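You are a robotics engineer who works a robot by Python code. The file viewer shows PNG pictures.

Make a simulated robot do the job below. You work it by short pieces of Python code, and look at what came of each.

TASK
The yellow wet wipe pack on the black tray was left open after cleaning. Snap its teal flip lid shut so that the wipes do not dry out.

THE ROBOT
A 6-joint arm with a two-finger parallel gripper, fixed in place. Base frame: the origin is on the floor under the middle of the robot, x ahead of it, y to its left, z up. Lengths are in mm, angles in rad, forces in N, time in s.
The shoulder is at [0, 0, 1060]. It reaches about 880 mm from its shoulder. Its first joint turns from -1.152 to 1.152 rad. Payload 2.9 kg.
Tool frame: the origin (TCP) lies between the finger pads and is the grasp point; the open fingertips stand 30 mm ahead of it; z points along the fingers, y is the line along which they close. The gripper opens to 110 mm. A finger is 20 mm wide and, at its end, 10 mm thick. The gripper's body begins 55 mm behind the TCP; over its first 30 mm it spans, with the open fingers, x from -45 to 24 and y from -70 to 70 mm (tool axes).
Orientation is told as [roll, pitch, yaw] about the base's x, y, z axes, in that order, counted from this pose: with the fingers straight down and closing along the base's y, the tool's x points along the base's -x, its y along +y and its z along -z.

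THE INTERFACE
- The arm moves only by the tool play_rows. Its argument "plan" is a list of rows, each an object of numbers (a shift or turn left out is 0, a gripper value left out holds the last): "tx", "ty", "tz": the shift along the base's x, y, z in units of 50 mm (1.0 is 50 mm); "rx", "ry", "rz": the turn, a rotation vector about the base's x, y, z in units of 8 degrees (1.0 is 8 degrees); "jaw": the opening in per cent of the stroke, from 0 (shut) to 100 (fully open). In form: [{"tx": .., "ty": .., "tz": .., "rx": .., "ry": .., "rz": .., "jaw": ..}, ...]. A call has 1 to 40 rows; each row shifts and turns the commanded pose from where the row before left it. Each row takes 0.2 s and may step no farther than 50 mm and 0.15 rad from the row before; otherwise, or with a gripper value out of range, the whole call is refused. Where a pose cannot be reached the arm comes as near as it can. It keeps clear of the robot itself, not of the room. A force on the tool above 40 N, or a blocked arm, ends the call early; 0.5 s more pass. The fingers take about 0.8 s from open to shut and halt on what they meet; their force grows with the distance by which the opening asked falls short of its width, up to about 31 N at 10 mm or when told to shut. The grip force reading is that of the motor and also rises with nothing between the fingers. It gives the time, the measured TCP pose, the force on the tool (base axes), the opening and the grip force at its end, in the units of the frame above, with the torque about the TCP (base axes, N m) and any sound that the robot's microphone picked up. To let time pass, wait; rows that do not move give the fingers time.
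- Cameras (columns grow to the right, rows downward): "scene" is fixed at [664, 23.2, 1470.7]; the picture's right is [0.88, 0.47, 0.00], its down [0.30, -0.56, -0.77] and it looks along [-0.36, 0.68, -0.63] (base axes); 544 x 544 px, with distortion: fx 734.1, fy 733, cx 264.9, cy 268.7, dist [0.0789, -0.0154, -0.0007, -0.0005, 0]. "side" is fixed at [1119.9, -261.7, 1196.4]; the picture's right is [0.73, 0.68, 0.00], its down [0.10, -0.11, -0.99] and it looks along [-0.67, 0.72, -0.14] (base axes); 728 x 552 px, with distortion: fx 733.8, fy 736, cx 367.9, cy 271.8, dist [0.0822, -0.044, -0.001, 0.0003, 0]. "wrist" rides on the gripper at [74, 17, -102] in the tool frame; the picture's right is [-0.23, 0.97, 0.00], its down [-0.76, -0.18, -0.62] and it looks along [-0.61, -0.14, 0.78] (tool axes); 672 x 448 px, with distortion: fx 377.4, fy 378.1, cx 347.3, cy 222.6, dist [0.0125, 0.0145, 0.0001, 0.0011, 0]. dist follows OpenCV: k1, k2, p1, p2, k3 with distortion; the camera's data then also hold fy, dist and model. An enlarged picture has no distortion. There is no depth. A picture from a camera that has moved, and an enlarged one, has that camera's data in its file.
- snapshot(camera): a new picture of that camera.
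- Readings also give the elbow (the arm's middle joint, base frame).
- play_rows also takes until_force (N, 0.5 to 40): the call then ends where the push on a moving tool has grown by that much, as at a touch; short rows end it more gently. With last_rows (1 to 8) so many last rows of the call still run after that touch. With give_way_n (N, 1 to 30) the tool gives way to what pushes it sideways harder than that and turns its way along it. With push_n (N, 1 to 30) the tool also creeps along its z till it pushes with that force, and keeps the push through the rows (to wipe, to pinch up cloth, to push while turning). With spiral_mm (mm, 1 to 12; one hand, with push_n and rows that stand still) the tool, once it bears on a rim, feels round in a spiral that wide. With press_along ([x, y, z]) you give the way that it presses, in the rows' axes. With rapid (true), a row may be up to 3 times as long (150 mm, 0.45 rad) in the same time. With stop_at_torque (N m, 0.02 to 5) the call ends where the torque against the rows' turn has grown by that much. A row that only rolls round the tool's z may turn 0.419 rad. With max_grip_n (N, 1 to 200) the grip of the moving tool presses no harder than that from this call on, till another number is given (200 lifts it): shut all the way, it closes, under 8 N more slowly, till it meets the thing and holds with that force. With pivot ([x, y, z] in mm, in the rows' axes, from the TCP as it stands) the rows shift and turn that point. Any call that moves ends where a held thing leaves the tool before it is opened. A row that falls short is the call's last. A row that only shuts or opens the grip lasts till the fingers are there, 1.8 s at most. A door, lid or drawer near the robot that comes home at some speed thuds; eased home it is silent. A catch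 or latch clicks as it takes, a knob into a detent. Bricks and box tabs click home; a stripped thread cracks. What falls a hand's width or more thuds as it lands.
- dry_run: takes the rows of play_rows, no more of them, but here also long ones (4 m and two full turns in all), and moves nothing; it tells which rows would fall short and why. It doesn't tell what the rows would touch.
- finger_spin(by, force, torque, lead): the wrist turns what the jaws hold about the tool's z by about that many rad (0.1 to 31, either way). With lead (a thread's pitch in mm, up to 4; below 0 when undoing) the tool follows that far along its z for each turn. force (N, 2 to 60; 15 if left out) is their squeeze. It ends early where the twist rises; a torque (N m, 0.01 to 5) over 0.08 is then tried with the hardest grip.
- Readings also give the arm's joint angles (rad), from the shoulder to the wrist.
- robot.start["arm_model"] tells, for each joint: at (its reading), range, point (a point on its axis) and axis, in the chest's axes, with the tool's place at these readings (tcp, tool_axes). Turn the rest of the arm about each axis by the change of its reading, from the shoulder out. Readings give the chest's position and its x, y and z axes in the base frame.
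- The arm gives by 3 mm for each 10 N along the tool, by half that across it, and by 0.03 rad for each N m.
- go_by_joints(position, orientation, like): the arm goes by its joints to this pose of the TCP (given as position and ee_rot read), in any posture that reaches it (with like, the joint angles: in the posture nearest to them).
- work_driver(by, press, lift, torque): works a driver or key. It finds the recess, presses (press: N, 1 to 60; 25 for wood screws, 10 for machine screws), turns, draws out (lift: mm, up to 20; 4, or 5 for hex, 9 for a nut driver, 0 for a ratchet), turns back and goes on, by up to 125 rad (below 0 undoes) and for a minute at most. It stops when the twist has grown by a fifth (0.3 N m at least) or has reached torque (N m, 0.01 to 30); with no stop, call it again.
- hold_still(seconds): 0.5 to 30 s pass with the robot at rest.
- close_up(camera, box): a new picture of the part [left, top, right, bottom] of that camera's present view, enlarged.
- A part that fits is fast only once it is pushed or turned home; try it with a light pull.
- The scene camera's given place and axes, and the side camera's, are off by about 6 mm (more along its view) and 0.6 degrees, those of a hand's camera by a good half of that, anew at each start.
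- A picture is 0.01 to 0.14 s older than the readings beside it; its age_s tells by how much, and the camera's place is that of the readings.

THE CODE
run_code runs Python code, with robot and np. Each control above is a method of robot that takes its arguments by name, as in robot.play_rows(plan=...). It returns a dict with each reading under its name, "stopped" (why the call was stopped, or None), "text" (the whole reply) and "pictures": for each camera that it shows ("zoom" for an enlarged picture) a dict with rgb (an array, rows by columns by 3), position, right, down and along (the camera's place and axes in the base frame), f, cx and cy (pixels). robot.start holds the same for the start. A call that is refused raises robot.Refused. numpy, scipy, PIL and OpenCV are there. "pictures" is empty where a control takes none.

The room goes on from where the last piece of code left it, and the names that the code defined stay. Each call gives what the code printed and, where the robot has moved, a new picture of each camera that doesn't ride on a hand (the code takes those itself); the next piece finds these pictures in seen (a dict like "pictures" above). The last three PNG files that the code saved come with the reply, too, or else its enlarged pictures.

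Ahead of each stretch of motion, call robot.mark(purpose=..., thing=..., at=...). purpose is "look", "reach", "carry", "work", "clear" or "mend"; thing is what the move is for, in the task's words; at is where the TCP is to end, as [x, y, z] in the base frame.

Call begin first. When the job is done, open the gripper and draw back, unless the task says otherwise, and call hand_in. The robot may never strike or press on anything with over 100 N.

Request:
begin()

```text
The code runs in /workdir/runs/start0.
time: 0.0
position: [378.5, 317.2, 1067.8]
ee_rot: [0.0, 0.0, 0.0]
contact_force: [0.3, 0.2, 0.4]
wrist_torque: [0.01, -0.01, -0.02]
opening: 110.0
finger_force: 0.1
joint angles: [-0.698, 0.485, 0.0, 1.511, 0.0, 1.145, 0.698]
elbow: [152.1, 127.1, 1370.6]
chest position: [0.5, 0.4, 1060.2]
chest axes: [[1.0, 0.0, 0.0], [0.0, 1.0, 0.0], [0.0, 0.0, 1.0]]
at 0 s; pictures: scene, side
```

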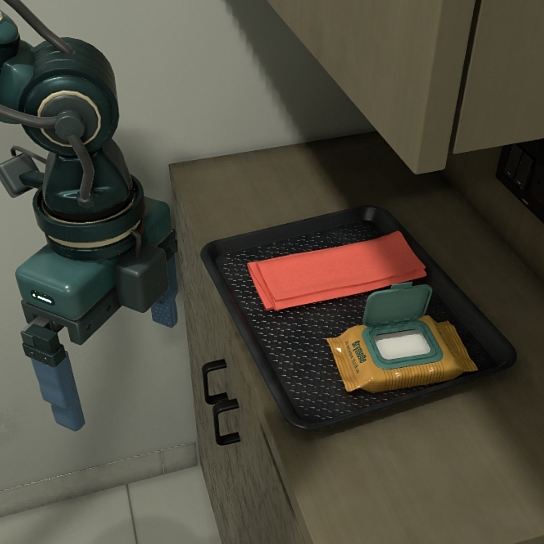

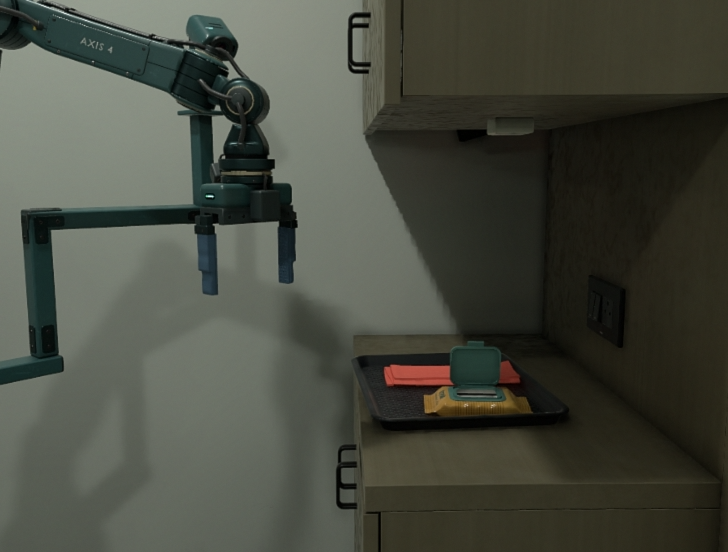

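```python
from PIL import Image
print(robot.start.keys())
print(robot.start['arm_model'])
a=robot.close_up(camera='scene',box=[320,260,490,410])
b=robot.close_up(camera='side',box=[410,325,550,435])
w=robot.snapshot(camera='wrist')
for n,r in (('a',a),('b',b),('w',w)):
    for k,p in r['pictures'].items():
        print(n,k,{kk:(vv if kk!='rgb' else vv.shape) for kk,vv in p.items()})
        Image.fromarray(p['rgb']).save(n+'.png')
```

```text
dict_keys(['stopped', 'text', 'time', 'position', 'ee_rot', 'contact_force', 'wrist_torque', 'opening', 'finger_force', 'joint angles', 'elbow', 'chest position', 'chest axes', 'pictures', 'arm_model'])
{'at': [-0.69743, 0.48485, 0.0, 1.51215, 0.0, 1.14459, 0.69743], 'range': [[-1.11701, 1.11701], [-1.46608, 2.05949], [0.0, 0.0], [0.03491, 2.56563], [-1.46608, 1.46608], [-2.00713, 2.00713], [-3.00197, 3.00197]], 'point': [[0.0, 0.0, -119.0], [0.0, 0.0, 0.0], [39.4, 33.0, 97.5], [150.9, 126.5, 311.3], [336.2, 281.7, 233.5], [378.4, 317.1, 208.5], [378.4, 317.1, 142.5]], 'axis': [[0.0, 0.0, -1.0], [-0.6423, 0.7665, 0.0], [0.0, 0.0, 0.0], [-0.6423, 0.7665, 0.0], [-0.3169, -0.2656, -0.9105], [-0.6423, 0.7665, 0.0], [0.0, 0.0, -1.0]], 'slides': [False, False, False, False, False, False, False], 'tcp': [378.4, 317.1, 7.5], 'tool_axes': [[-1.0, 0.0, 0.0], [0.0, 1.0, 0.0], [0.0, 0.0, -1.0]]}
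a zoom {'position': array([ 664. ,   23.2, 1470.7]), 'right': array([0.8836, 0.4683, 0.    ]), 'down': array([ 0.297 , -0.5604, -0.7731]), 'along': array([-0.3621,  0.6831, -0.6343]), 'f': 2367.4, 'cx': -177.2, 'cy': 58.4, 'age_s': 0.088, 'rgb': (544, 544, 3)}
b zoom {'position': array([1119.9, -261.7, 1196.4]), 'right': array([0.7322, 0.6811, 0.    ]), 'down': array([ 0.0978, -0.1051, -0.9896]), 'along': array([-0.674 ,  0.7246, -0.1436]), 'f': 3686.1, 'cx': -196.2, 'cy': -265.4, 'age_s': 0.098, 'rgb': (549, 728, 3)}
w wrist {'position': array([ 303.9,  334.2, 1169.4]), 'right': array([ 2.281e-01,  9.737e-01, -1.000e-04]), 'down': array([ 0.7612, -0.1783,  0.6235]), 'along': array([ 0.607 , -0.1423, -0.7819]), 'f': 377.4, 'cx': 347.3, 'cy': 222.6, 'fy': 378.1, 'dist': array([0.0125, 0.0145, 0.0001, 0.0011, 0.    ]), 'model': 'radial', 'age_s': 0.083, 'rgb': (448, 672, 3)}
at 0 s; pictures: a.png, b.png, w.png
```

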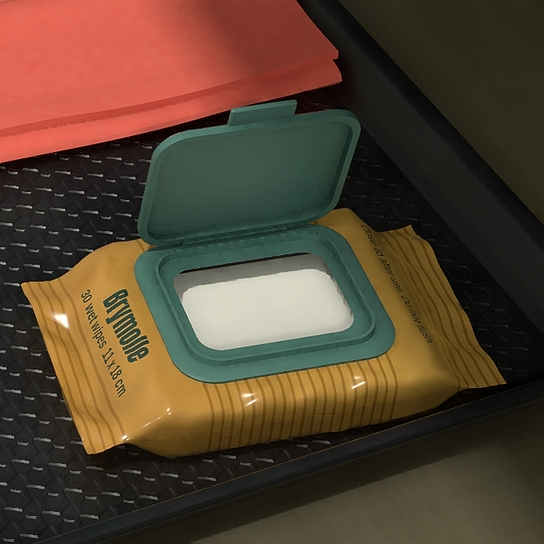

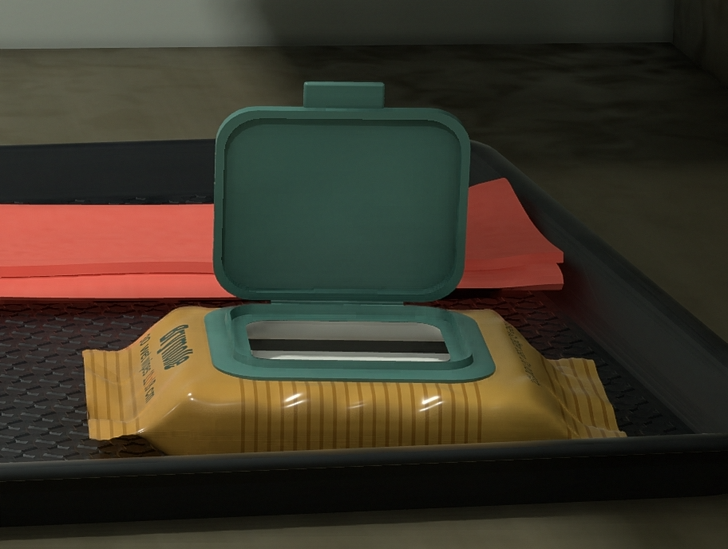

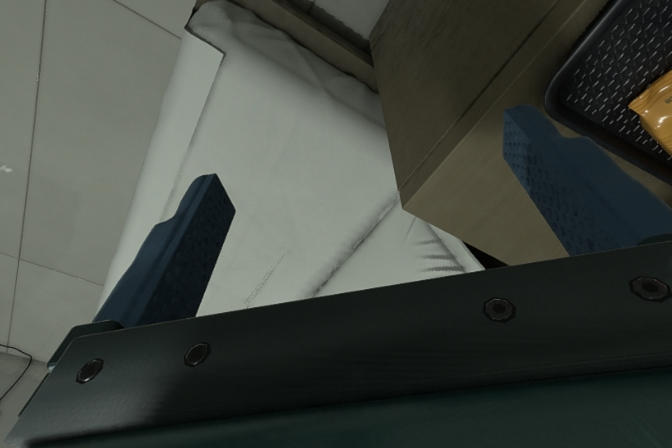

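```python
import cv2
A=a['pictures']['zoom'];B=b['pictures']['zoom']
S=robot.start['pictures']['scene'];D=robot.start['pictures']['side']
def ray(p,uv):
    K=np.array([[p['f'],0,p['cx']],[0,p.get('fy',p['f']),p['cy']],[0,0,1.]])
    d=np.array(p.get('dist',np.zeros(5)),float)
    x,y=cv2.undistortPoints(np.array([[uv]],float),K,d)[0,0]
    v=x*np.array(p['right'])+y*np.array(p['down'])+np.array(p['along'])
    return np.array(p['position'],float),v/np.linalg.norm(v)
def tri(*obs):
    M=np.zeros((3,3));r=np.zeros(3);R=[ray(p,uv) for p,uv in obs]
    for o,v in R:
        Q=np.eye(3)-np.outer(v,v);M+=Q;r+=Q@o
    X=np.linalg.solve(M,r)
    return X,[round(float(np.linalg.norm(np.cross(X-o,v))),1) for o,v in R]
def proj(p,X):
    K=np.array([[p['f'],0,p['cx']],[0,p.get('fy',p['f']),p['cy']],[0,0,1.]])
    d=np.array(p.get('dist',np.zeros(5)),float)
    Y=(np.atleast_2d(X)-p['position'])@np.array([p['right'],p['down'],p['along']]).T
    return cv2.projectPoints(Y.astype(float),np.zeros(3),np.zeros(3),K,d)[0][:,0]
def onz(p,uv,z):
    o,v=ray(p,uv);return o+v*(z-o[2])/v[2]
np.set_printoptions(precision=1,suppress=True)
for n,u,v in [('tabL',(232,108),(304,82)),('tabR',(297,100),(384,83)),('tabLb',(228,125),(304,107)),('tabRb',(294,115),(384,108)),('hingeL',(181,247),(270,302)),('hingeR',(291,231),(405,304)),('sealLfar',(21,284),(83,350)),('sealLnear',(88,453),(90,439)),('sealRfar',(411,226),(594,360)),('sealRnear',(506,383),(627,435))]:
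    print(n,*tri((A,u),(B,v)))
for n,u,v in [('counter far corner',(169,165),(354,336)),('cab corner',(416,173),(401,97)),('cab corner2',(416,173),(365,134))]:
    print(n,*tri((S,u),(D,v)))
Image.fromarray(S['rgb']).resize((1088,1088),Image.LANCZOS).save('s.png')
Image.fromarray(np.clip(D['rgb']*1.7,0,255).astype('uint8')).resize((1456,1104),Image.LANCZOS).save('d.png')
```

```text
tabL [494.7 637.3 935.4] [4.3, 4.3]
tabR [513.3 651.9 935.6] [4.1, 4.1]
tabLb [494.3 637.6 927.4] [4.0, 4.0]
tabRb [512.8 653.1 927.6] [4.2, 4.2]
hingeL [483.6 637.  864.4] [3.9, 3.9]
hingeR [516.4 662.3 865.3] [4.6, 4.6]
sealLfar [431.9 611.1 843.9] [4.2, 4.2]
sealLnear [486.5 546.  844.4] [4.2, 4.2]
sealRfar [551.6 711.9 843. ] [3.1, 3.1]
sealRnear [605.9 640.3 850.2] [4.0, 4.0]
counter far corner [ 26.5 876.2 827. ] [5.3, 5.3]
cab corner [ 582.5  360.5 1265.1] [6.8, 6.8]
cab corner2 [ 562.8  356.8 1242.4] [20.7, 20.7]
at 0 s; pictures: s.png, d.png
```

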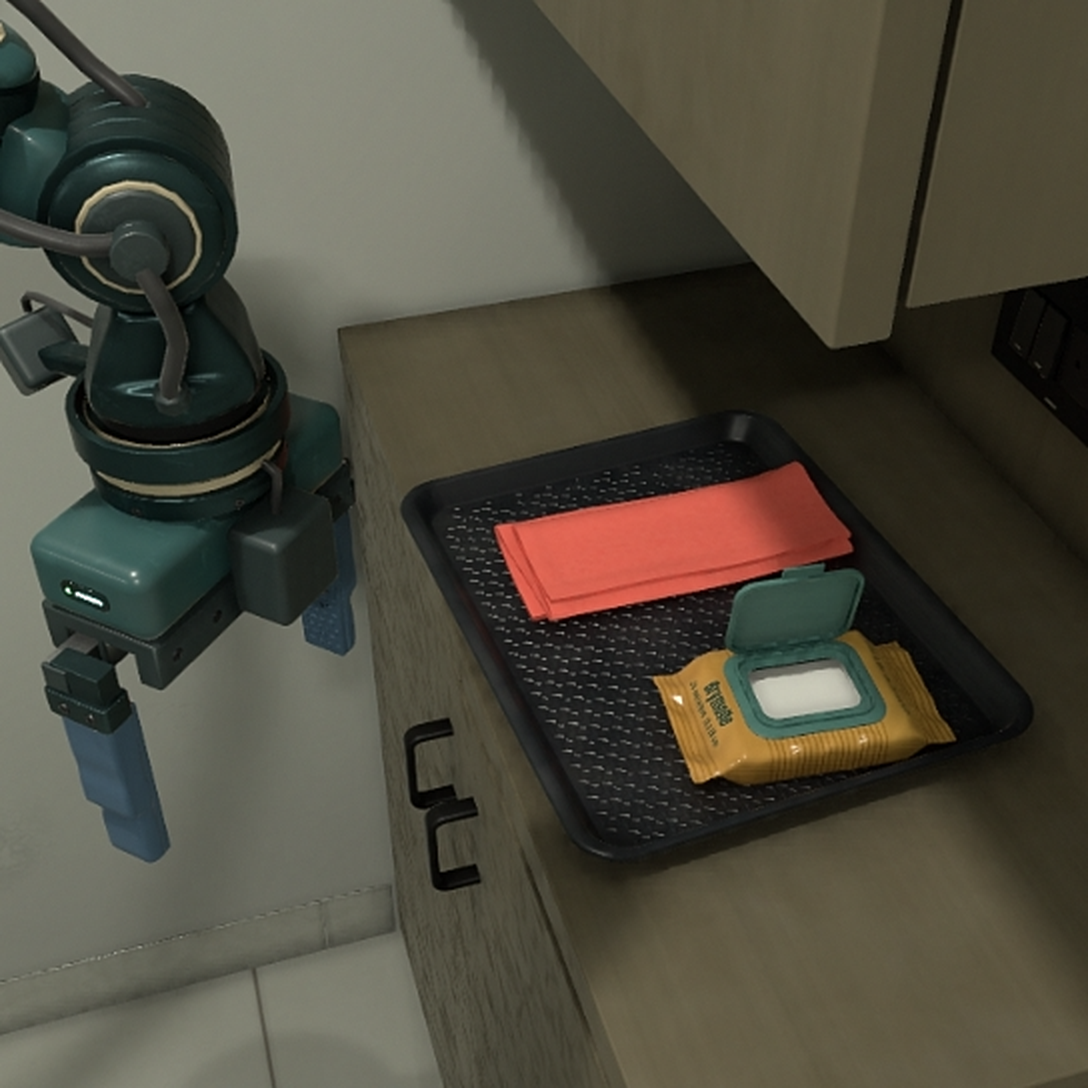

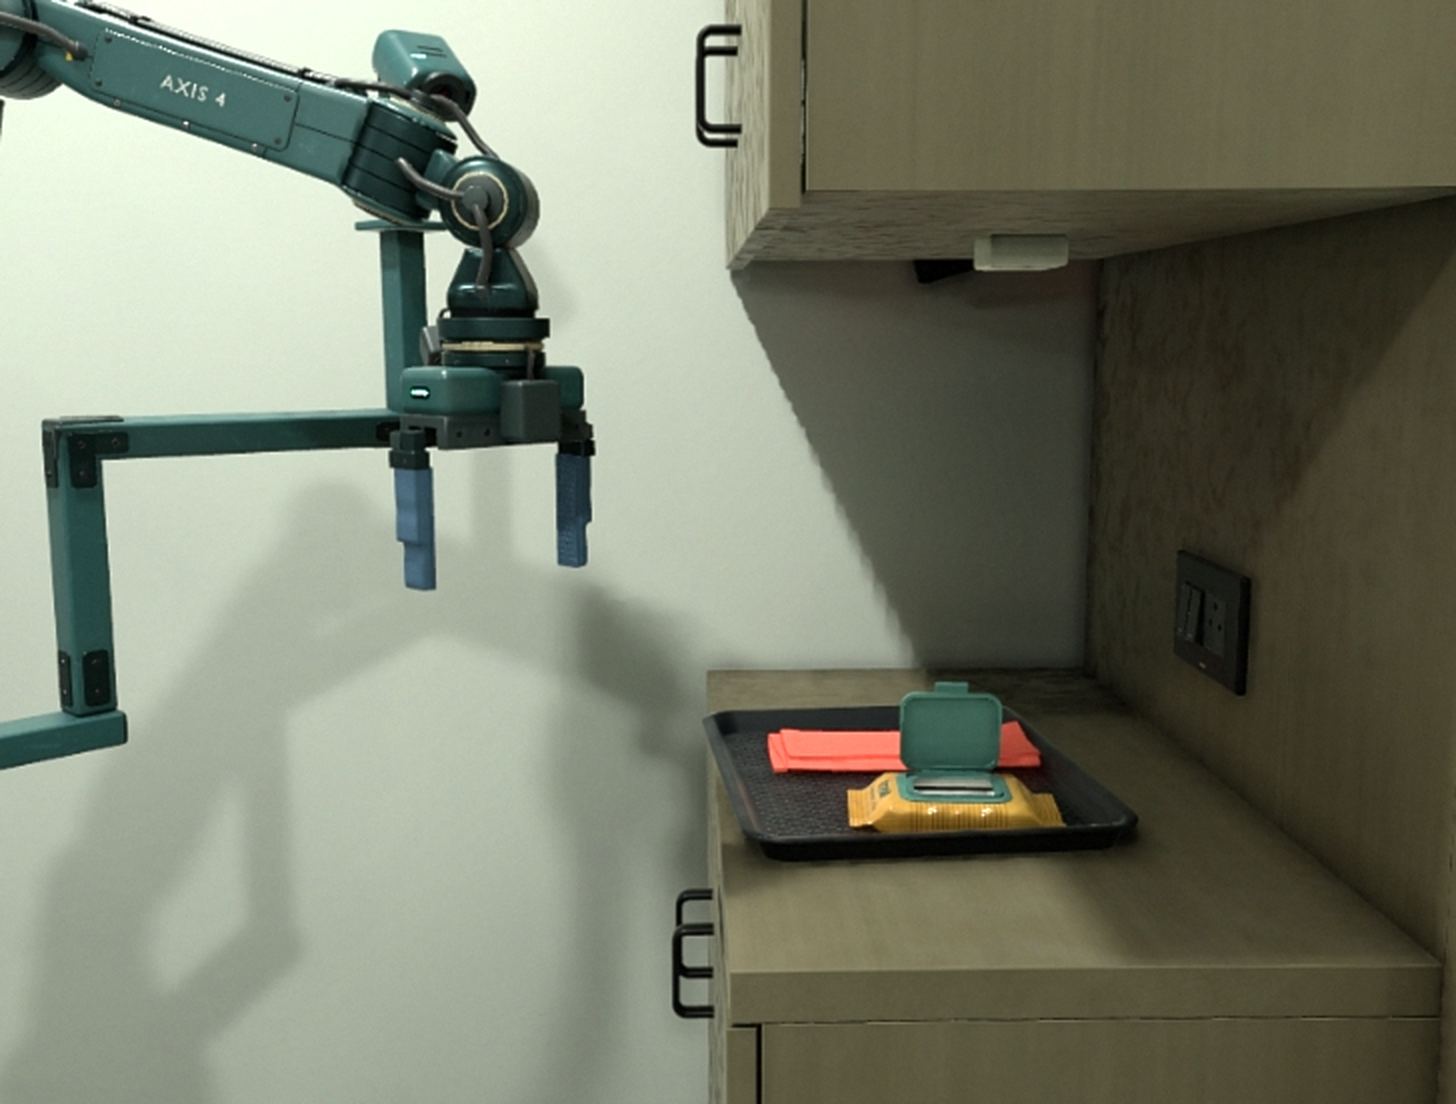

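```python
c1=robot.close_up(camera='scene',box=[0,260,200,460])['pictures']['zoom']
c2=robot.close_up(camera='side',box=[175,200,315,305])['pictures']['zoom']
c3=robot.close_up(camera='scene',box=[0,110,130,240])['pictures']['zoom']
T=np.array(robot.start['position'])
pts=np.array([[sx*10,sy*y,-30] for sy in(-1,1) for y in (55,65) for sx in(-1,1)])+T
for n,c in (('c1',c1),('c2',c2),('c3',c3)):
    im=np.clip(c['rgb']*1.5,0,255).astype('uint8').copy()
    im=cv2.resize(im,None,fx=2,fy=2,interpolation=cv2.INTER_CUBIC)
    P=proj(c,np.vstack([pts,[303.9,334.2,1169.4]]))
    print(n,P)
    for i,q in enumerate(P):
        cv2.circle(im,tuple(int(v) for v in q*2),3,(255,0,0),-1);cv2.putText(im,str(i),tuple(int(v) for v in q*2+4),0,.5,(255,255,0))
    Image.fromarray(im).save(n+'.png')
print(tri((S,(416,173)),(D,(385,105))),tri((S,(445,169)),(D,(401,104))),tri((S,(454,153)),(D,(403,95.5))))
```

```text
c1 [[ 169.   439.2]
 [ 227.5  466.9]
 [ 144.6  465.3]
 [ 203.5  493.8]
 [ 402.1  189.5]
 [ 456.1  210.9]
 [ 420.5  169.8]
 [ 474.2  190.7]
 [  70.2 -157.7]]
c2 [[187.4 494.8]
 [237.9 505. ]
 [151.8 500.2]
 [202.2 510.6]
 [544.3 440.2]
 [595.6 448.8]
 [573.9 435.7]
 [625.2 444.2]
 [257.9 -76. ]]
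c3 [[ 259.5 1302.7]
 [ 349.5 1345.4]
 [ 221.9 1343. ]
 [ 312.6 1386.8]
 [ 618.2  918.5]
 [ 701.4  951.4]
 [ 646.5  888.1]
 [ 729.1  920.3]
 [ 107.3  384.1]]
(array([ 576.9,  352.7, 1261.8]), [2.7, 2.7]) (array([ 589.7,  363.5, 1262.4]), [2.0, 2.0]) (array([ 592. ,  364.7, 1271.7]), [2.6, 2.6])
at 0 s; pictures: c1.png, c2.png, c3.png
```

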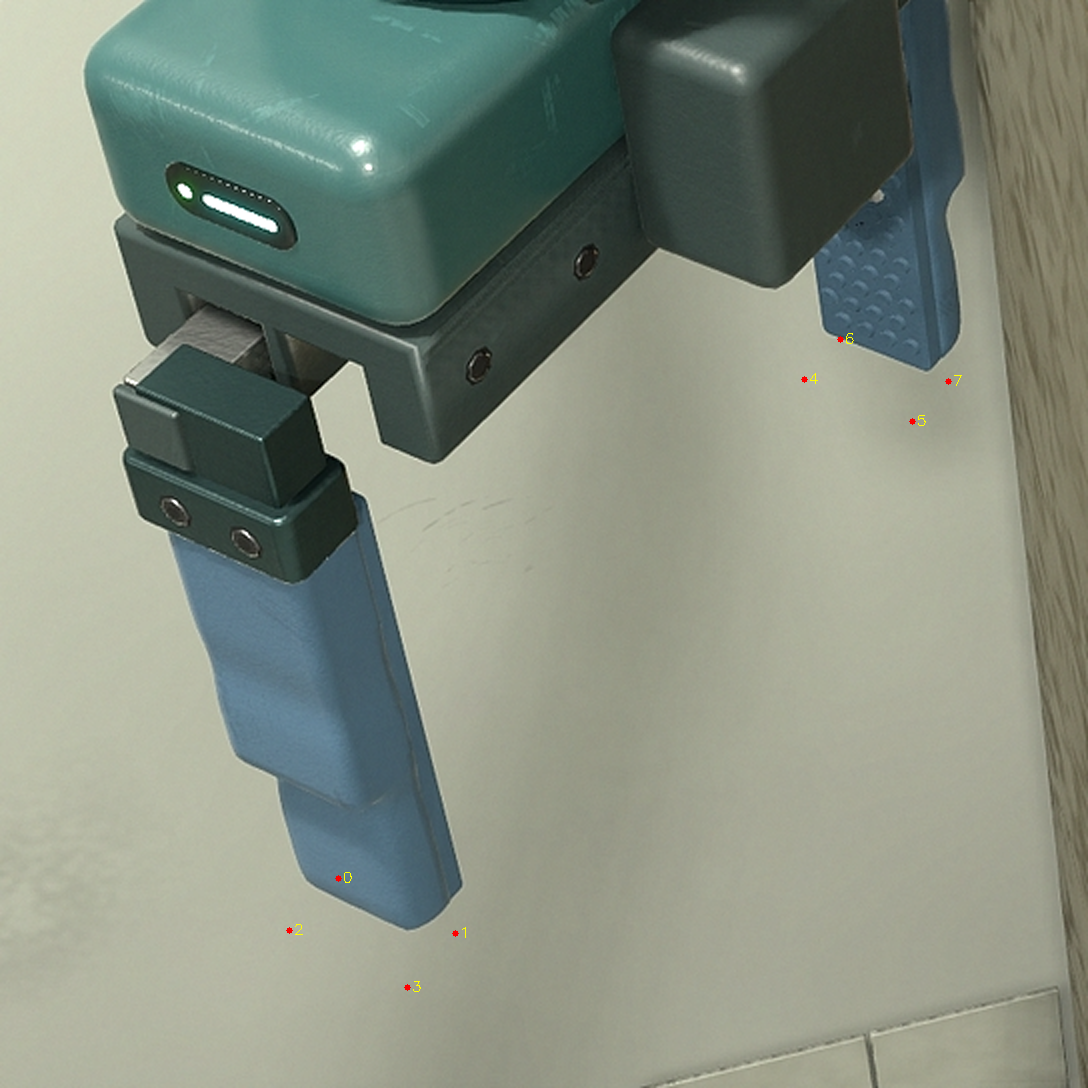

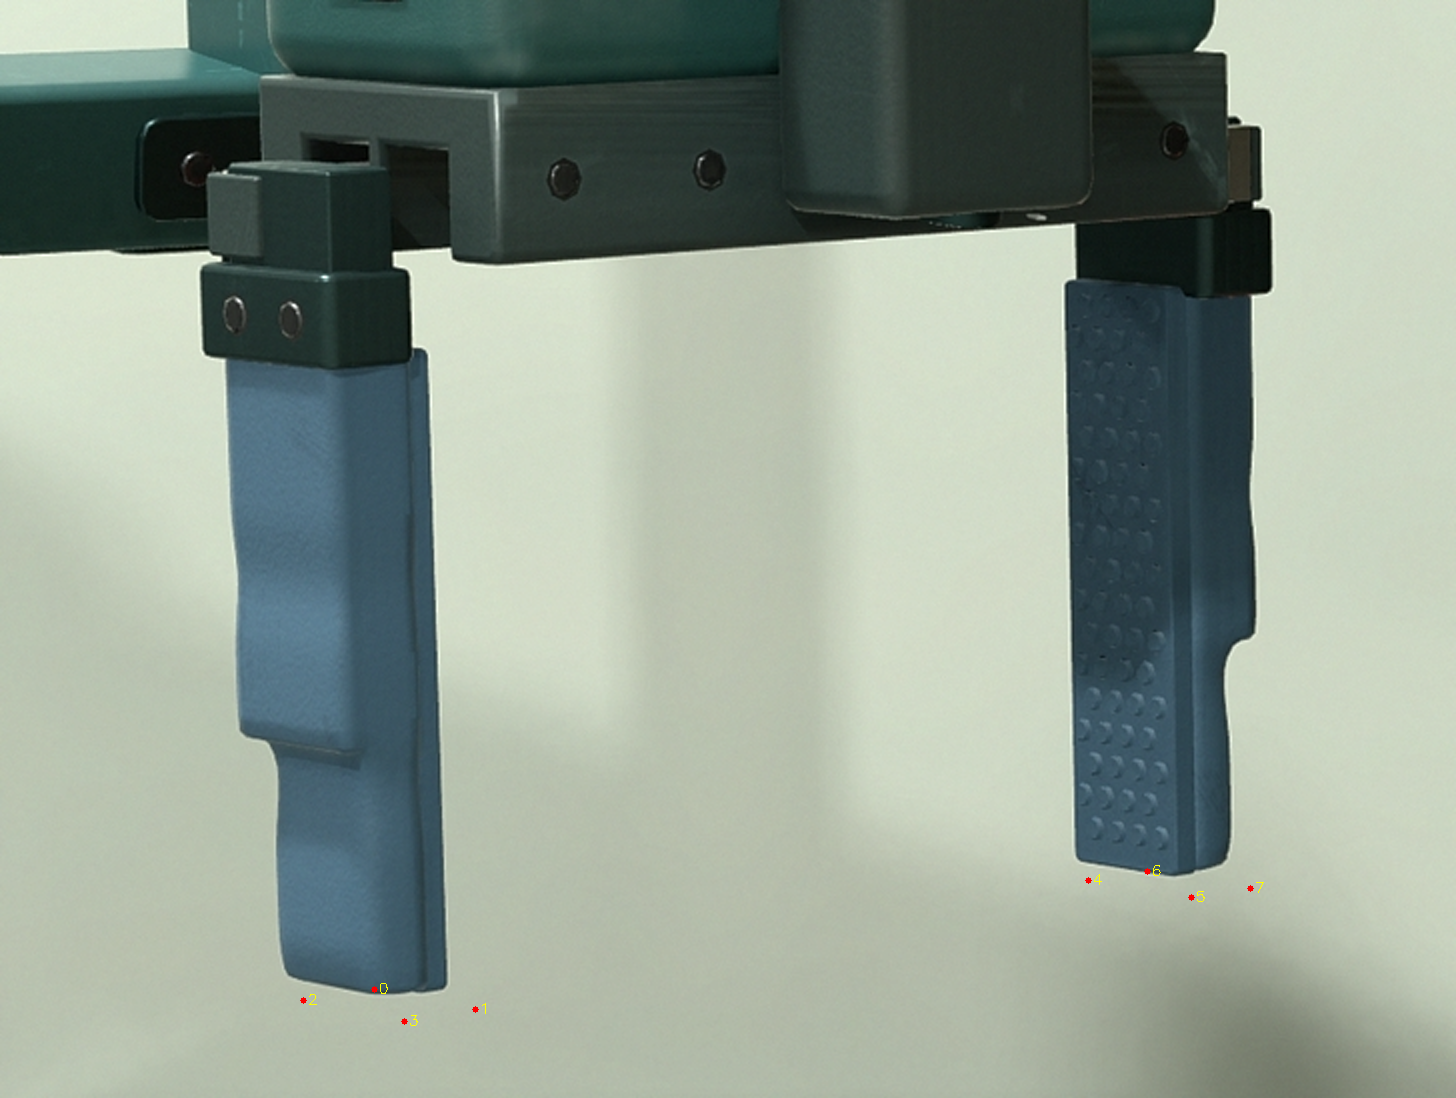

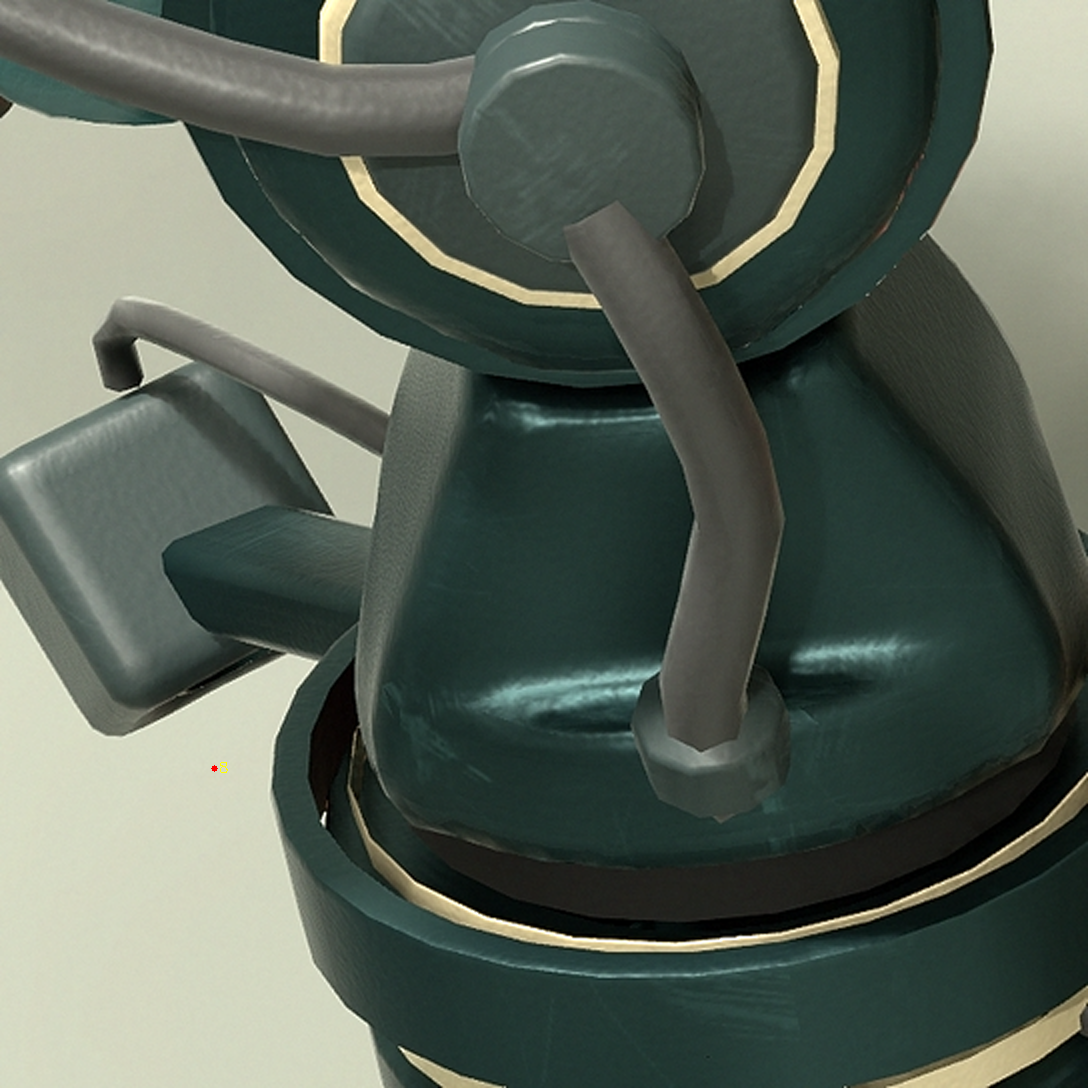

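```python
from scipy.optimize import least_squares
from scipy.spatial.transform import Rotation as Rot
def adj(p,x):
    q=dict(p);R=Rot.from_rotvec(x[3:6]).as_matrix()
    q['position']=np.array(p['position'])+x[:3]
    for k in('right','down','along'):q[k]=R@np.array(p[k])
    return q
h=lambda u:(u[0]/2,u[1]/2)
known=[(T+[10,-55,-30],[(0,c1,h((463,886))),(1,c2,h((447,988)))]),(T+[-10,55,-30],[(0,c1,h((824,332))),(1,c2,h((1077,861)))]),(T+[10,55,-30],[(0,c1,h((930,372))),(1,c2,h((1180,876)))])]
free={n:[(0,A,u),(1,B,v)] for n,u,v in [('tabL',(232,108),(304,82)),('tabR',(297,100),(384,83)),('tabLb',(228,125),(304,107)),('tabRb',(294,115),(384,108)),('hingeL',(181,247),(270,302)),('hingeR',(291,231),(405,304)),('sealLfar',(21,284),(83,350)),('sealLnear',(88,453),(90,439)),('sealRfar',(411,226),(594,360))]}
for i,(u,v) in enumerate([((479,366),(564,179)),((586,261),(709,169)),((175,511),(234,314)),((246,543),(291,319))]):free['s%d'%i]=[(0,c1,h(u)),(1,c2,h(v))]
free['counter']=[(0,S,(169,164.5)),(1,D,(353.5,335.5))]
free['cab']=[(0,S,(416,173)),(1,D,(385,105))]
free['cab2']=[(0,S,(454,153)),(1,D,(403,95.5))]
def solve():
    def res(x):
        r=[x[0:3]/5,x[3:6]/.008,x[6:9]/5,x[9:12]/.008]
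        for X,ob in known:
            for c,p,uv in ob:
                o,v=ray(adj(p,x[6*c:6*c+6]),uv);r.append(np.cross(X-o,v)/0.9)
        for n,ob in free.items():
            oo=[(adj(p,x[6*c:6*c+6]),uv) for c,p,uv in ob]
            X,_=tri(*oo)
            for p,uv in oo:
                o,v=ray(p,uv);r.append(np.cross(X-o,v)/0.6)
        return np.concatenate(r)
    return least_squares(res,np.zeros(12),x_scale=[1,1,1,.002,.002,.002]*2)
s=solve();x=s.x
print(x[:3],np.degrees(x[3:6]),x[6:9],np.degrees(x[9:]),s.cost)
P={}
for n,ob in free.items():
    P[n],e=tri(*[(adj(p,x[6*c:6*c+6]),uv) for c,p,uv in ob]);print(n,P[n],e)
A2=adj(A,x[:6]);B2=adj(B,x[6:]);S2=adj(S,x[:6]);D2=adj(D,x[6:])
a2=robot.close_up(camera='scene',box=[340,265,462,387])['pictures']['zoom']
b2=robot.close_up(camera='side',box=[417,330,538,422])['pictures']['zoom']
for n,c in (('a2',a2),('b2',b2)):
    im=np.clip(c['rgb']*1.5,0,255).astype('uint8').copy()
    Image.fromarray(cv2.resize(im,None,fx=2,fy=2,interpolation=cv2.INTER_CUBIC)).save(n+'.png')
```

```text
[-1.   0.2 -4.6] [-0.3 -0.2  0.3] [-0.5  3.1 -1.9] [-0.  -0.1  0. ] 7.853725916138017
tabL [495.8 632.2 932.2] [0.3, 0.3]
tabR [514.2 647.  932.3] [0.1, 0.1]
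tabLb [495.5 632.5 924.3] [0.0, 0.0]
tabRb [513.7 648.1 924.4] [0.2, 0.2]
hingeL [485.2 631.2 861.9] [0.1, 0.1]
hingeR [517.5 656.8 862.6] [0.5, 0.5]
sealLfar [434.4 604.7 842. ] [0.0, 0.0]
sealLnear [488.6 540.5 842.7] [0.4, 0.4]
sealRfar [552.3 706.3 840.3] [1.1, 1.1]
s0 [ 400.9  271.3 1132. ] [0.1, 0.1]
s1 [ 400.9  292.  1132.1] [0.1, 0.1]
s2 [ 372.4  245.8 1116.5] [0.0, 0.0]
s3 [ 383.5  245.8 1116.6] [0.0, 0.0]
counter [ 35.2 861.2 827.3] [0.0, 0.0]
cab [ 576.8  351.7 1257.3] [0.0, 0.0]
cab2 [ 591.7  364.  1267. ] [0.1, 0.1]
at 0 s; pictures: a2.png, b2.png
```

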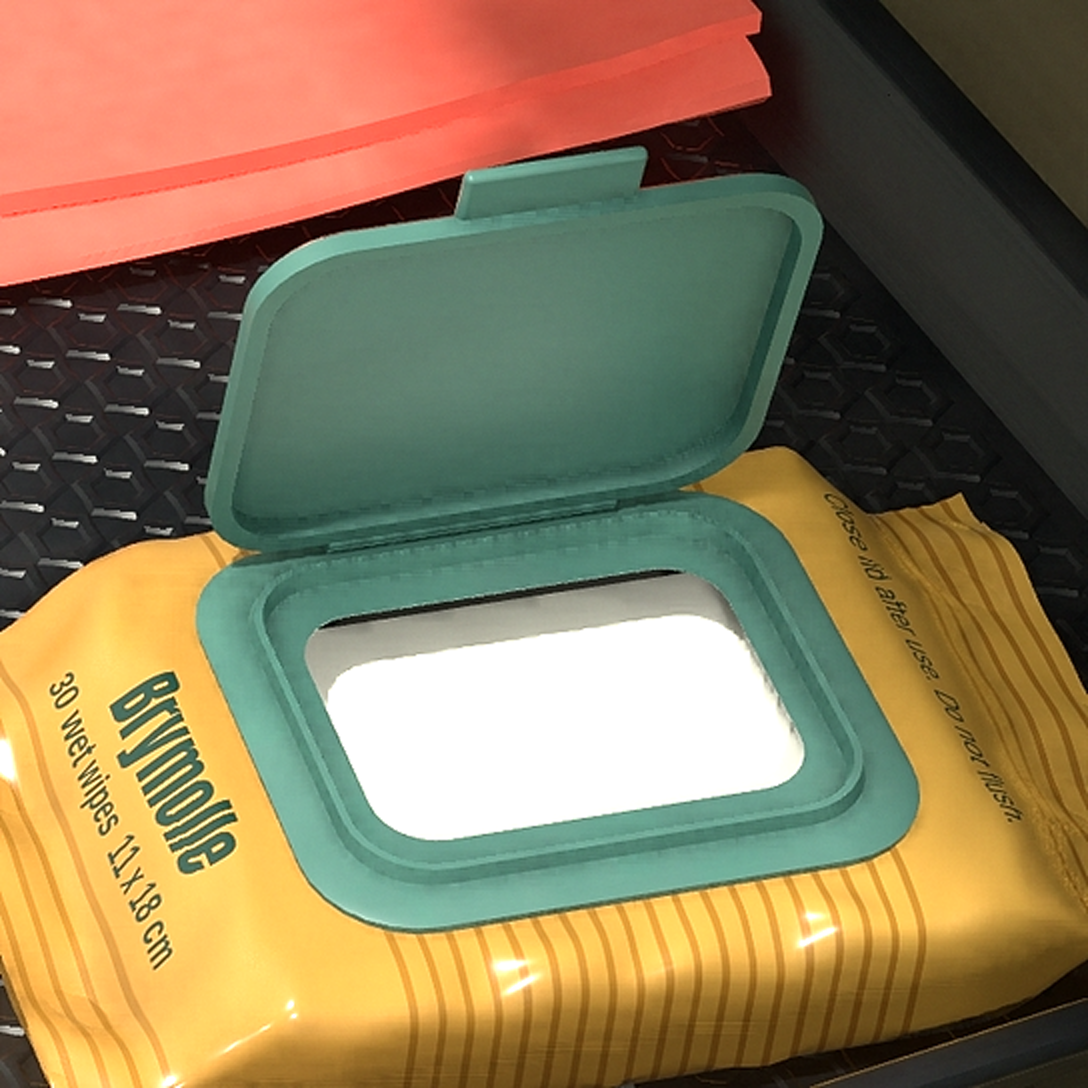

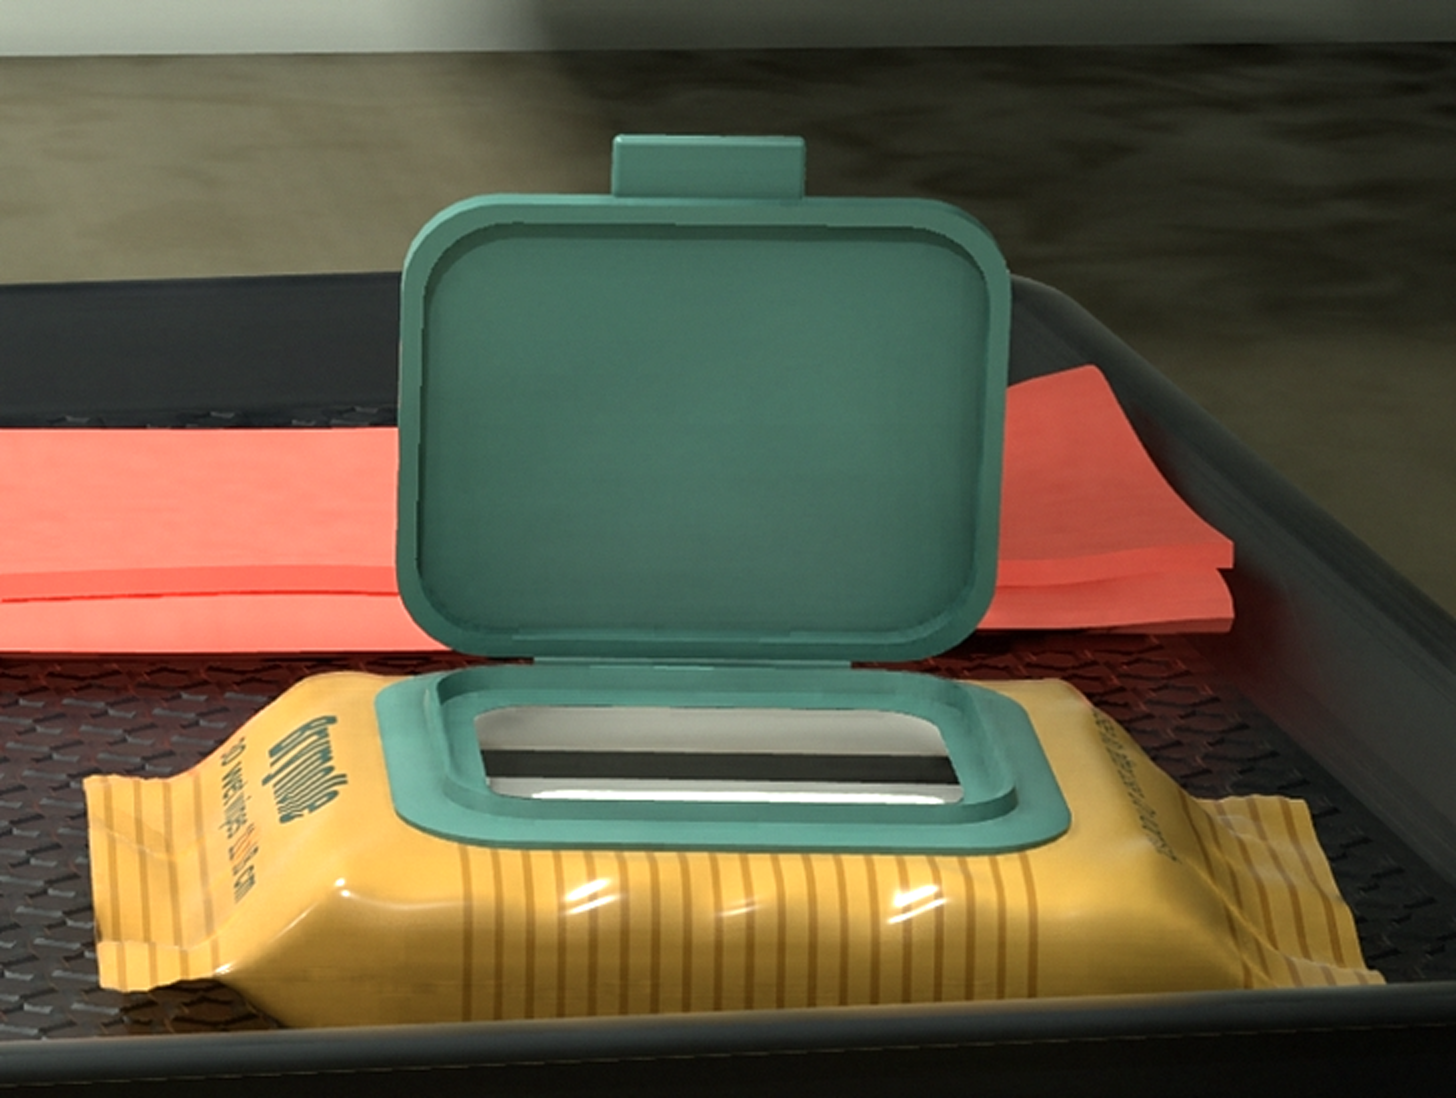

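```python
a2c=adj(a2,x[:6]);b2c=adj(b2,x[6:])
ang=np.radians(39.7);u=np.array([np.cos(ang),np.sin(ang),0]);wv=np.array([np.sin(ang),-np.cos(ang),0]);ez=np.array([0,0,1.])
hl=tri((a2c,h((328,546))),(b2c,h((533,660))));hr=tri((a2c,h((616,502))),(b2c,h((851,663))));print(hl,hr)
H=(hl[0]+hr[0])/2
loc=lambda X:np.array([(X-H)@u,(X-H)@wv,X[2]])
print('H',H)
for n in('tabL','tabR','tabLb','tabRb','cab','sealLfar','sealLnear'):print(n,loc(P[n]))
for z in(856,858,860,862):
    print(z,'plate front',loc(onz(a2c,h((650,897)),z)),loc(onz(b2c,h((750,849)),z)),'left',loc(onz(a2c,h((250,765)),z)),'right',loc(onz(a2c,h((850,660)),z)))
for z in (845,850,855):
    print('tray rim',z,loc(onz(S2,(250,345),z)),loc(onz(S2,(410,397),z)),loc(onz(D2,(470,416),z)),loc(onz(D2,(362,388),z)))
print('cloth',loc(tri((a2c,h((762,14))),(b2c,h((1232,541))))[0]))
R0=np.diag([-1.,1,-1])
def toolR(tilt,head=ang): return Rot.from_euler('z',head)*Rot.from_euler('y',-tilt)
tilt=np.radians(47);Rg=toolR(tilt);M=Rg.as_matrix()@R0;print(M.round(2).tolist(),Rg.as_euler('xyz').tolist())
edge=M@np.array([10,0,30.])   # lower edge of the shut fingertips from the TCP
def tcp_for(wc,z,uc=0): return np.array([H[0],H[1],0])+u*uc+wv*wc+ez*z-edge
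cmdP=T.copy();cmdR=Rot.identity()
def rows(poses,jaws=None):
    p,r=cmdP,cmdR;out=[]
    for i,(q,s_) in enumerate(poses):
        d=(q-p)/50;rv=np.degrees((s_*r.inv()).as_rotvec())/8
        row=dict(zip(('tx','ty','tz','rx','ry','rz'),map(float,[*d,*rv])))
        if jaws is not None:row['jaw']=float(jaws[i])
        out.append(row);p,r=q,s_
    return out
goal=tcp_for(-24,H[2]+54)
C1=T+(goal-T)*0.3+ez*25;C2=goal-u*115-wv*12+ez*55
N=16;poses=[];jaws=[]
for i in range(1,N+1):
    t=i/N;s_=0.5*t+0.5*(3*t*t-2*t**3);s_=3*t*t-2*t**3
    q=(1-s_)**3*T+3*(1-s_)**2*s_*C1+3*(1-s_)*s_**2*C2+s_**3*goal
    tr=min(1,i/(N-2));sr=3*tr*tr-2*tr**3
    r=Rot.from_rotvec(Rg.as_rotvec()*sr);poses.append((q,r));jaws.append(max(0,100-i*17))
    Mi=r.as_matrix()@R0
    print(i,'edge',loc(q+Mi@[10,0,30.]),'cam',loc(q+Mi@[74,17,-102.]),'wrist',loc(q+Mi@[0,0,-201.]))
plan=rows(poses,jaws)
print(goal,max(np.linalg.norm([r['tx'],r['ty'],r['tz']]) for r in plan),max(np.linalg.norm([r['rx'],r['ry'],r['rz']]) for r in plan))
print(robot.dry_run(plan=rows(poses+[(tcp_for(0,H[2]+54),Rg),(tcp_for(30,H[2]+42),Rg),(tcp_for(49,H[2]+8),Rg),(tcp_for(49,H[2]-15),Rg)]))['text'])
```

```text
(array([484.7, 632.6, 861.9]), [0.2, 0.2]) (array([515.4, 658.5, 862.1]), [0.1, 0.1])
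H [500.1 645.5 862. ]
tabL [-11.8   7.5 932.2]
tabR [ 11.8   7.9 932.3]
tabLb [-11.9   7.1 924.3]
tabRb [ 12.1   6.8 924.4]
cab [-128.6  275.1 1257.3]
sealLfar [-76.6 -10.5 842. ]
sealLnear [-75.9  73.5 842.7]
856 plate front [  2.5  62.8 856. ] [  2.1  57.  856. ] left [-39.8  30.9 856. ] right [ 42.8  28.2 856. ]
858 plate front [  1.6  64.5 858. ] [  1.5  63.1 858. ] left [-40.6  32.7 858. ] right [ 41.7  30.  858. ]
860 plate front [  0.7  66.2 860. ] [  0.9  69.2 860. ] left [-41.3  34.5 860. ] right [ 40.7  31.9 860. ]
862 plate front [ -0.2  67.9 862. ] [  0.3  75.3 862. ] left [-42.1  36.3 862. ] right [ 39.7  33.7 862. ]
tray rim 845 [-168.4  -15.2  845. ] [-11.8  96.3 845. ] [-13.7  89.6 845. ] [-173.5  -30.4  845. ]
tray rim 850 [-169.2  -10.3  850. ] [-13.9 100.3 850. ] [-15. 104. 850.] [-172.5  -14.3  850. ]
tray rim 855 [-170.    -5.5  855. ] [-16.  104.2 855. ] [-16.2 118.3 855. ] [-171.4    1.7  855. ]
cloth [  84.3 -109.   847.4]
[[-0.52, -0.64, 0.56], [-0.44, 0.77, 0.47], [-0.73, -0.0, -0.68]] [-5.551115123125783e-17, -0.8203047484373349, 0.692895713041749]
1 edge [-307.8  166.7 1037.3] cam [-348.2  112.6 1168.6] wrist [-302.6  172.1 1268.4]
2 edge [-298.7  161.1 1035.6] cam [-344.7  106.6 1164.9] wrist [-300.9  163.8 1266.8]
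3 edge [-284.6  151.4 1032.5] cam [-339.2   96.7 1158.4] wrist [-298.2  150.3 1263.3]
4 edge [-266.2  137.3 1027.8] cam [-331.4   83.  1148.6] wrist [-294.4  132.  1257.2]
5 edge [-244.2  118.9 1021.2] cam [-321.3   65.7 1135.4] wrist [-289.6  109.8 1247.8]
6 edge [-219.4   96.9 1012.7] cam [-308.8   46.1 1118.7] wrist [-283.5   84.9 1234.5]
7 edge [-192.4   72.6 1002.5] cam [-293.7   25.4 1099. ] wrist [-275.7   59.2 1217.7]
8 edge [-163.9   48.   990.8] cam [-276.     5.5 1077. ] wrist [-265.9   34.7 1197.9]
9 edge [-134.9   25.1  978.2] cam [-256.1  -12.1 1053.9] wrist [-253.9   13.2 1176. ]
10 edge [-106.1    5.6  965.3] cam [-234.6  -25.8 1030.9] wrist [-239.9   -3.6 1153.5]
11 edge [-78.4  -9.1 952.7] cam [-212.3  -35.  1009.4] wrist [-224.3  -15.2 1132. ]
12 edge [-53.2 -18.6 941.1] cam [-190.6  -39.8  990.7] wrist [-207.9  -21.6 1112.9]
13 edge [-31.5 -23.3 931. ] cam [-171.   -41.5  975.9] wrist [-191.7  -24.2 1097.8]
14 edge [-14.7 -24.7 923.1] cam [-154.9  -41.7  966.3] wrist [-176.8  -24.7 1087.9]
15 edge [ -3.9 -24.3 917.8] cam [-144.1  -41.3  961.1] wrist [-166.   -24.3 1082.7]
16 edge [ -0. -24. 916.] cam [-140.2  -41.   959.2] wrist [-162.1  -24.  1080.8]
[473.1 654.3 943.8] 0.7618172451057673 0.8085683084829911
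every row is in reach
at 0 s; pictures: scene, side
```

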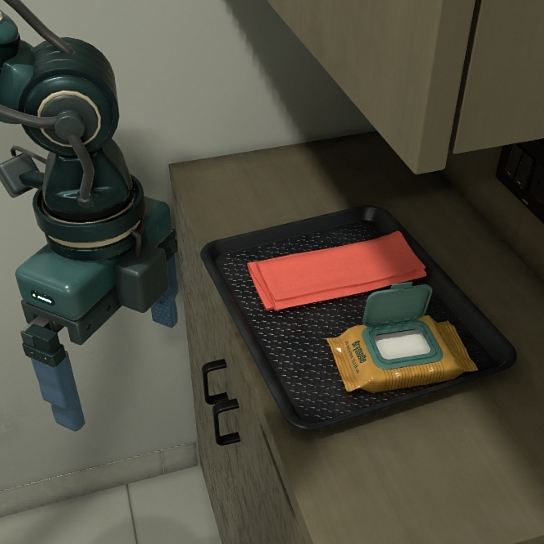

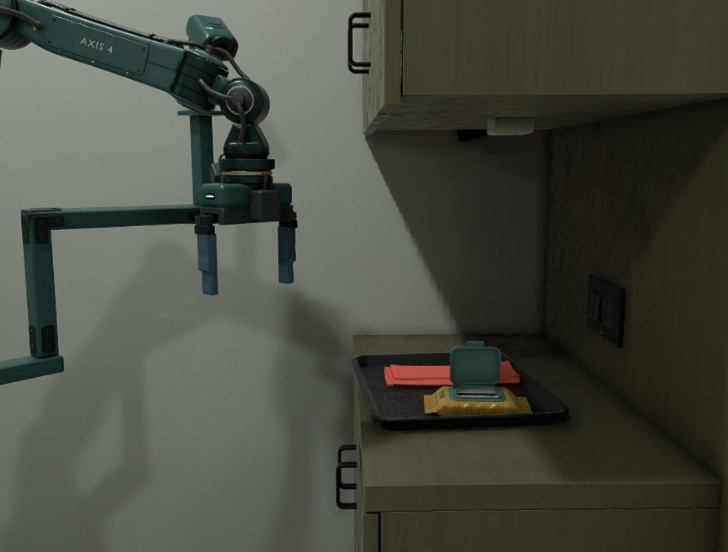

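```python
print('cab far',loc(onz(D2,(365,134),1257)))
robot.mark(purpose='reach',thing='teal flip lid of the wet wipe pack',at=goal.tolist())
r=robot.play_rows(plan=plan);print(r['text'])
cmdP,cmdR=poses[-1]
def look():
    w=robot.snapshot(camera='wrist')['pictures']['wrist']
    a=robot.close_up(camera='scene',box=[320,250,490,420])['pictures']['zoom']
    b=robot.close_up(camera='side',box=[410,325,550,431])['pictures']['zoom']
    for n,c in(('w',w),('a',a),('b',b)):Image.fromarray(np.clip(c['rgb']*1.3,0,255).astype('uint8')).save(n+'.png')
    return w,a,b
W1,A1,B1=look()
print(proj(W1,np.array([P['tabL'],P['tabR'],hl[0],hr[0],P['sealLfar'],P['sealLnear'],cmdP+edge+wv*10,cmdP+edge-wv*10])))
```

```text
cab far [-196.8 -493.6 1257. ]
time: 3.5
position: [472.1, 653.7, 942.4]
ee_rot: [0.001, -0.817, 0.69]
contact_force: [-0.6, 0.6, 0.7]
wrist_torque: [-0.01, 0.02, -0.01]
opening: 0.1
finger_force: 24.4
joint angles: [-1.025, 1.269, 0.0, 0.588, 0.272, 0.48, 0.106]
elbow: [188.2, 309.2, 1141.6]
joints allow a turn about the tool's z of: [2.793, -2.967]
chest position: [0.5, 0.4, 1060.2]
chest axes: [[1.0, 0.0, 0.0], [0.0, 1.0, 0.0], [0.0, 0.0, 1.0]]
[[ 259.   198.5]
 [ 279.9  205.9]
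 [ 240.2   -3.6]
 [ 279.5   54.7]
 [ 141.4 -323.4]
 [-220.5 -195.9]
 [ 316.7  151.1]
 [ 367.2  140.3]]
at 4 s; pictures: scene, side, w.png, a.png, b.png
```

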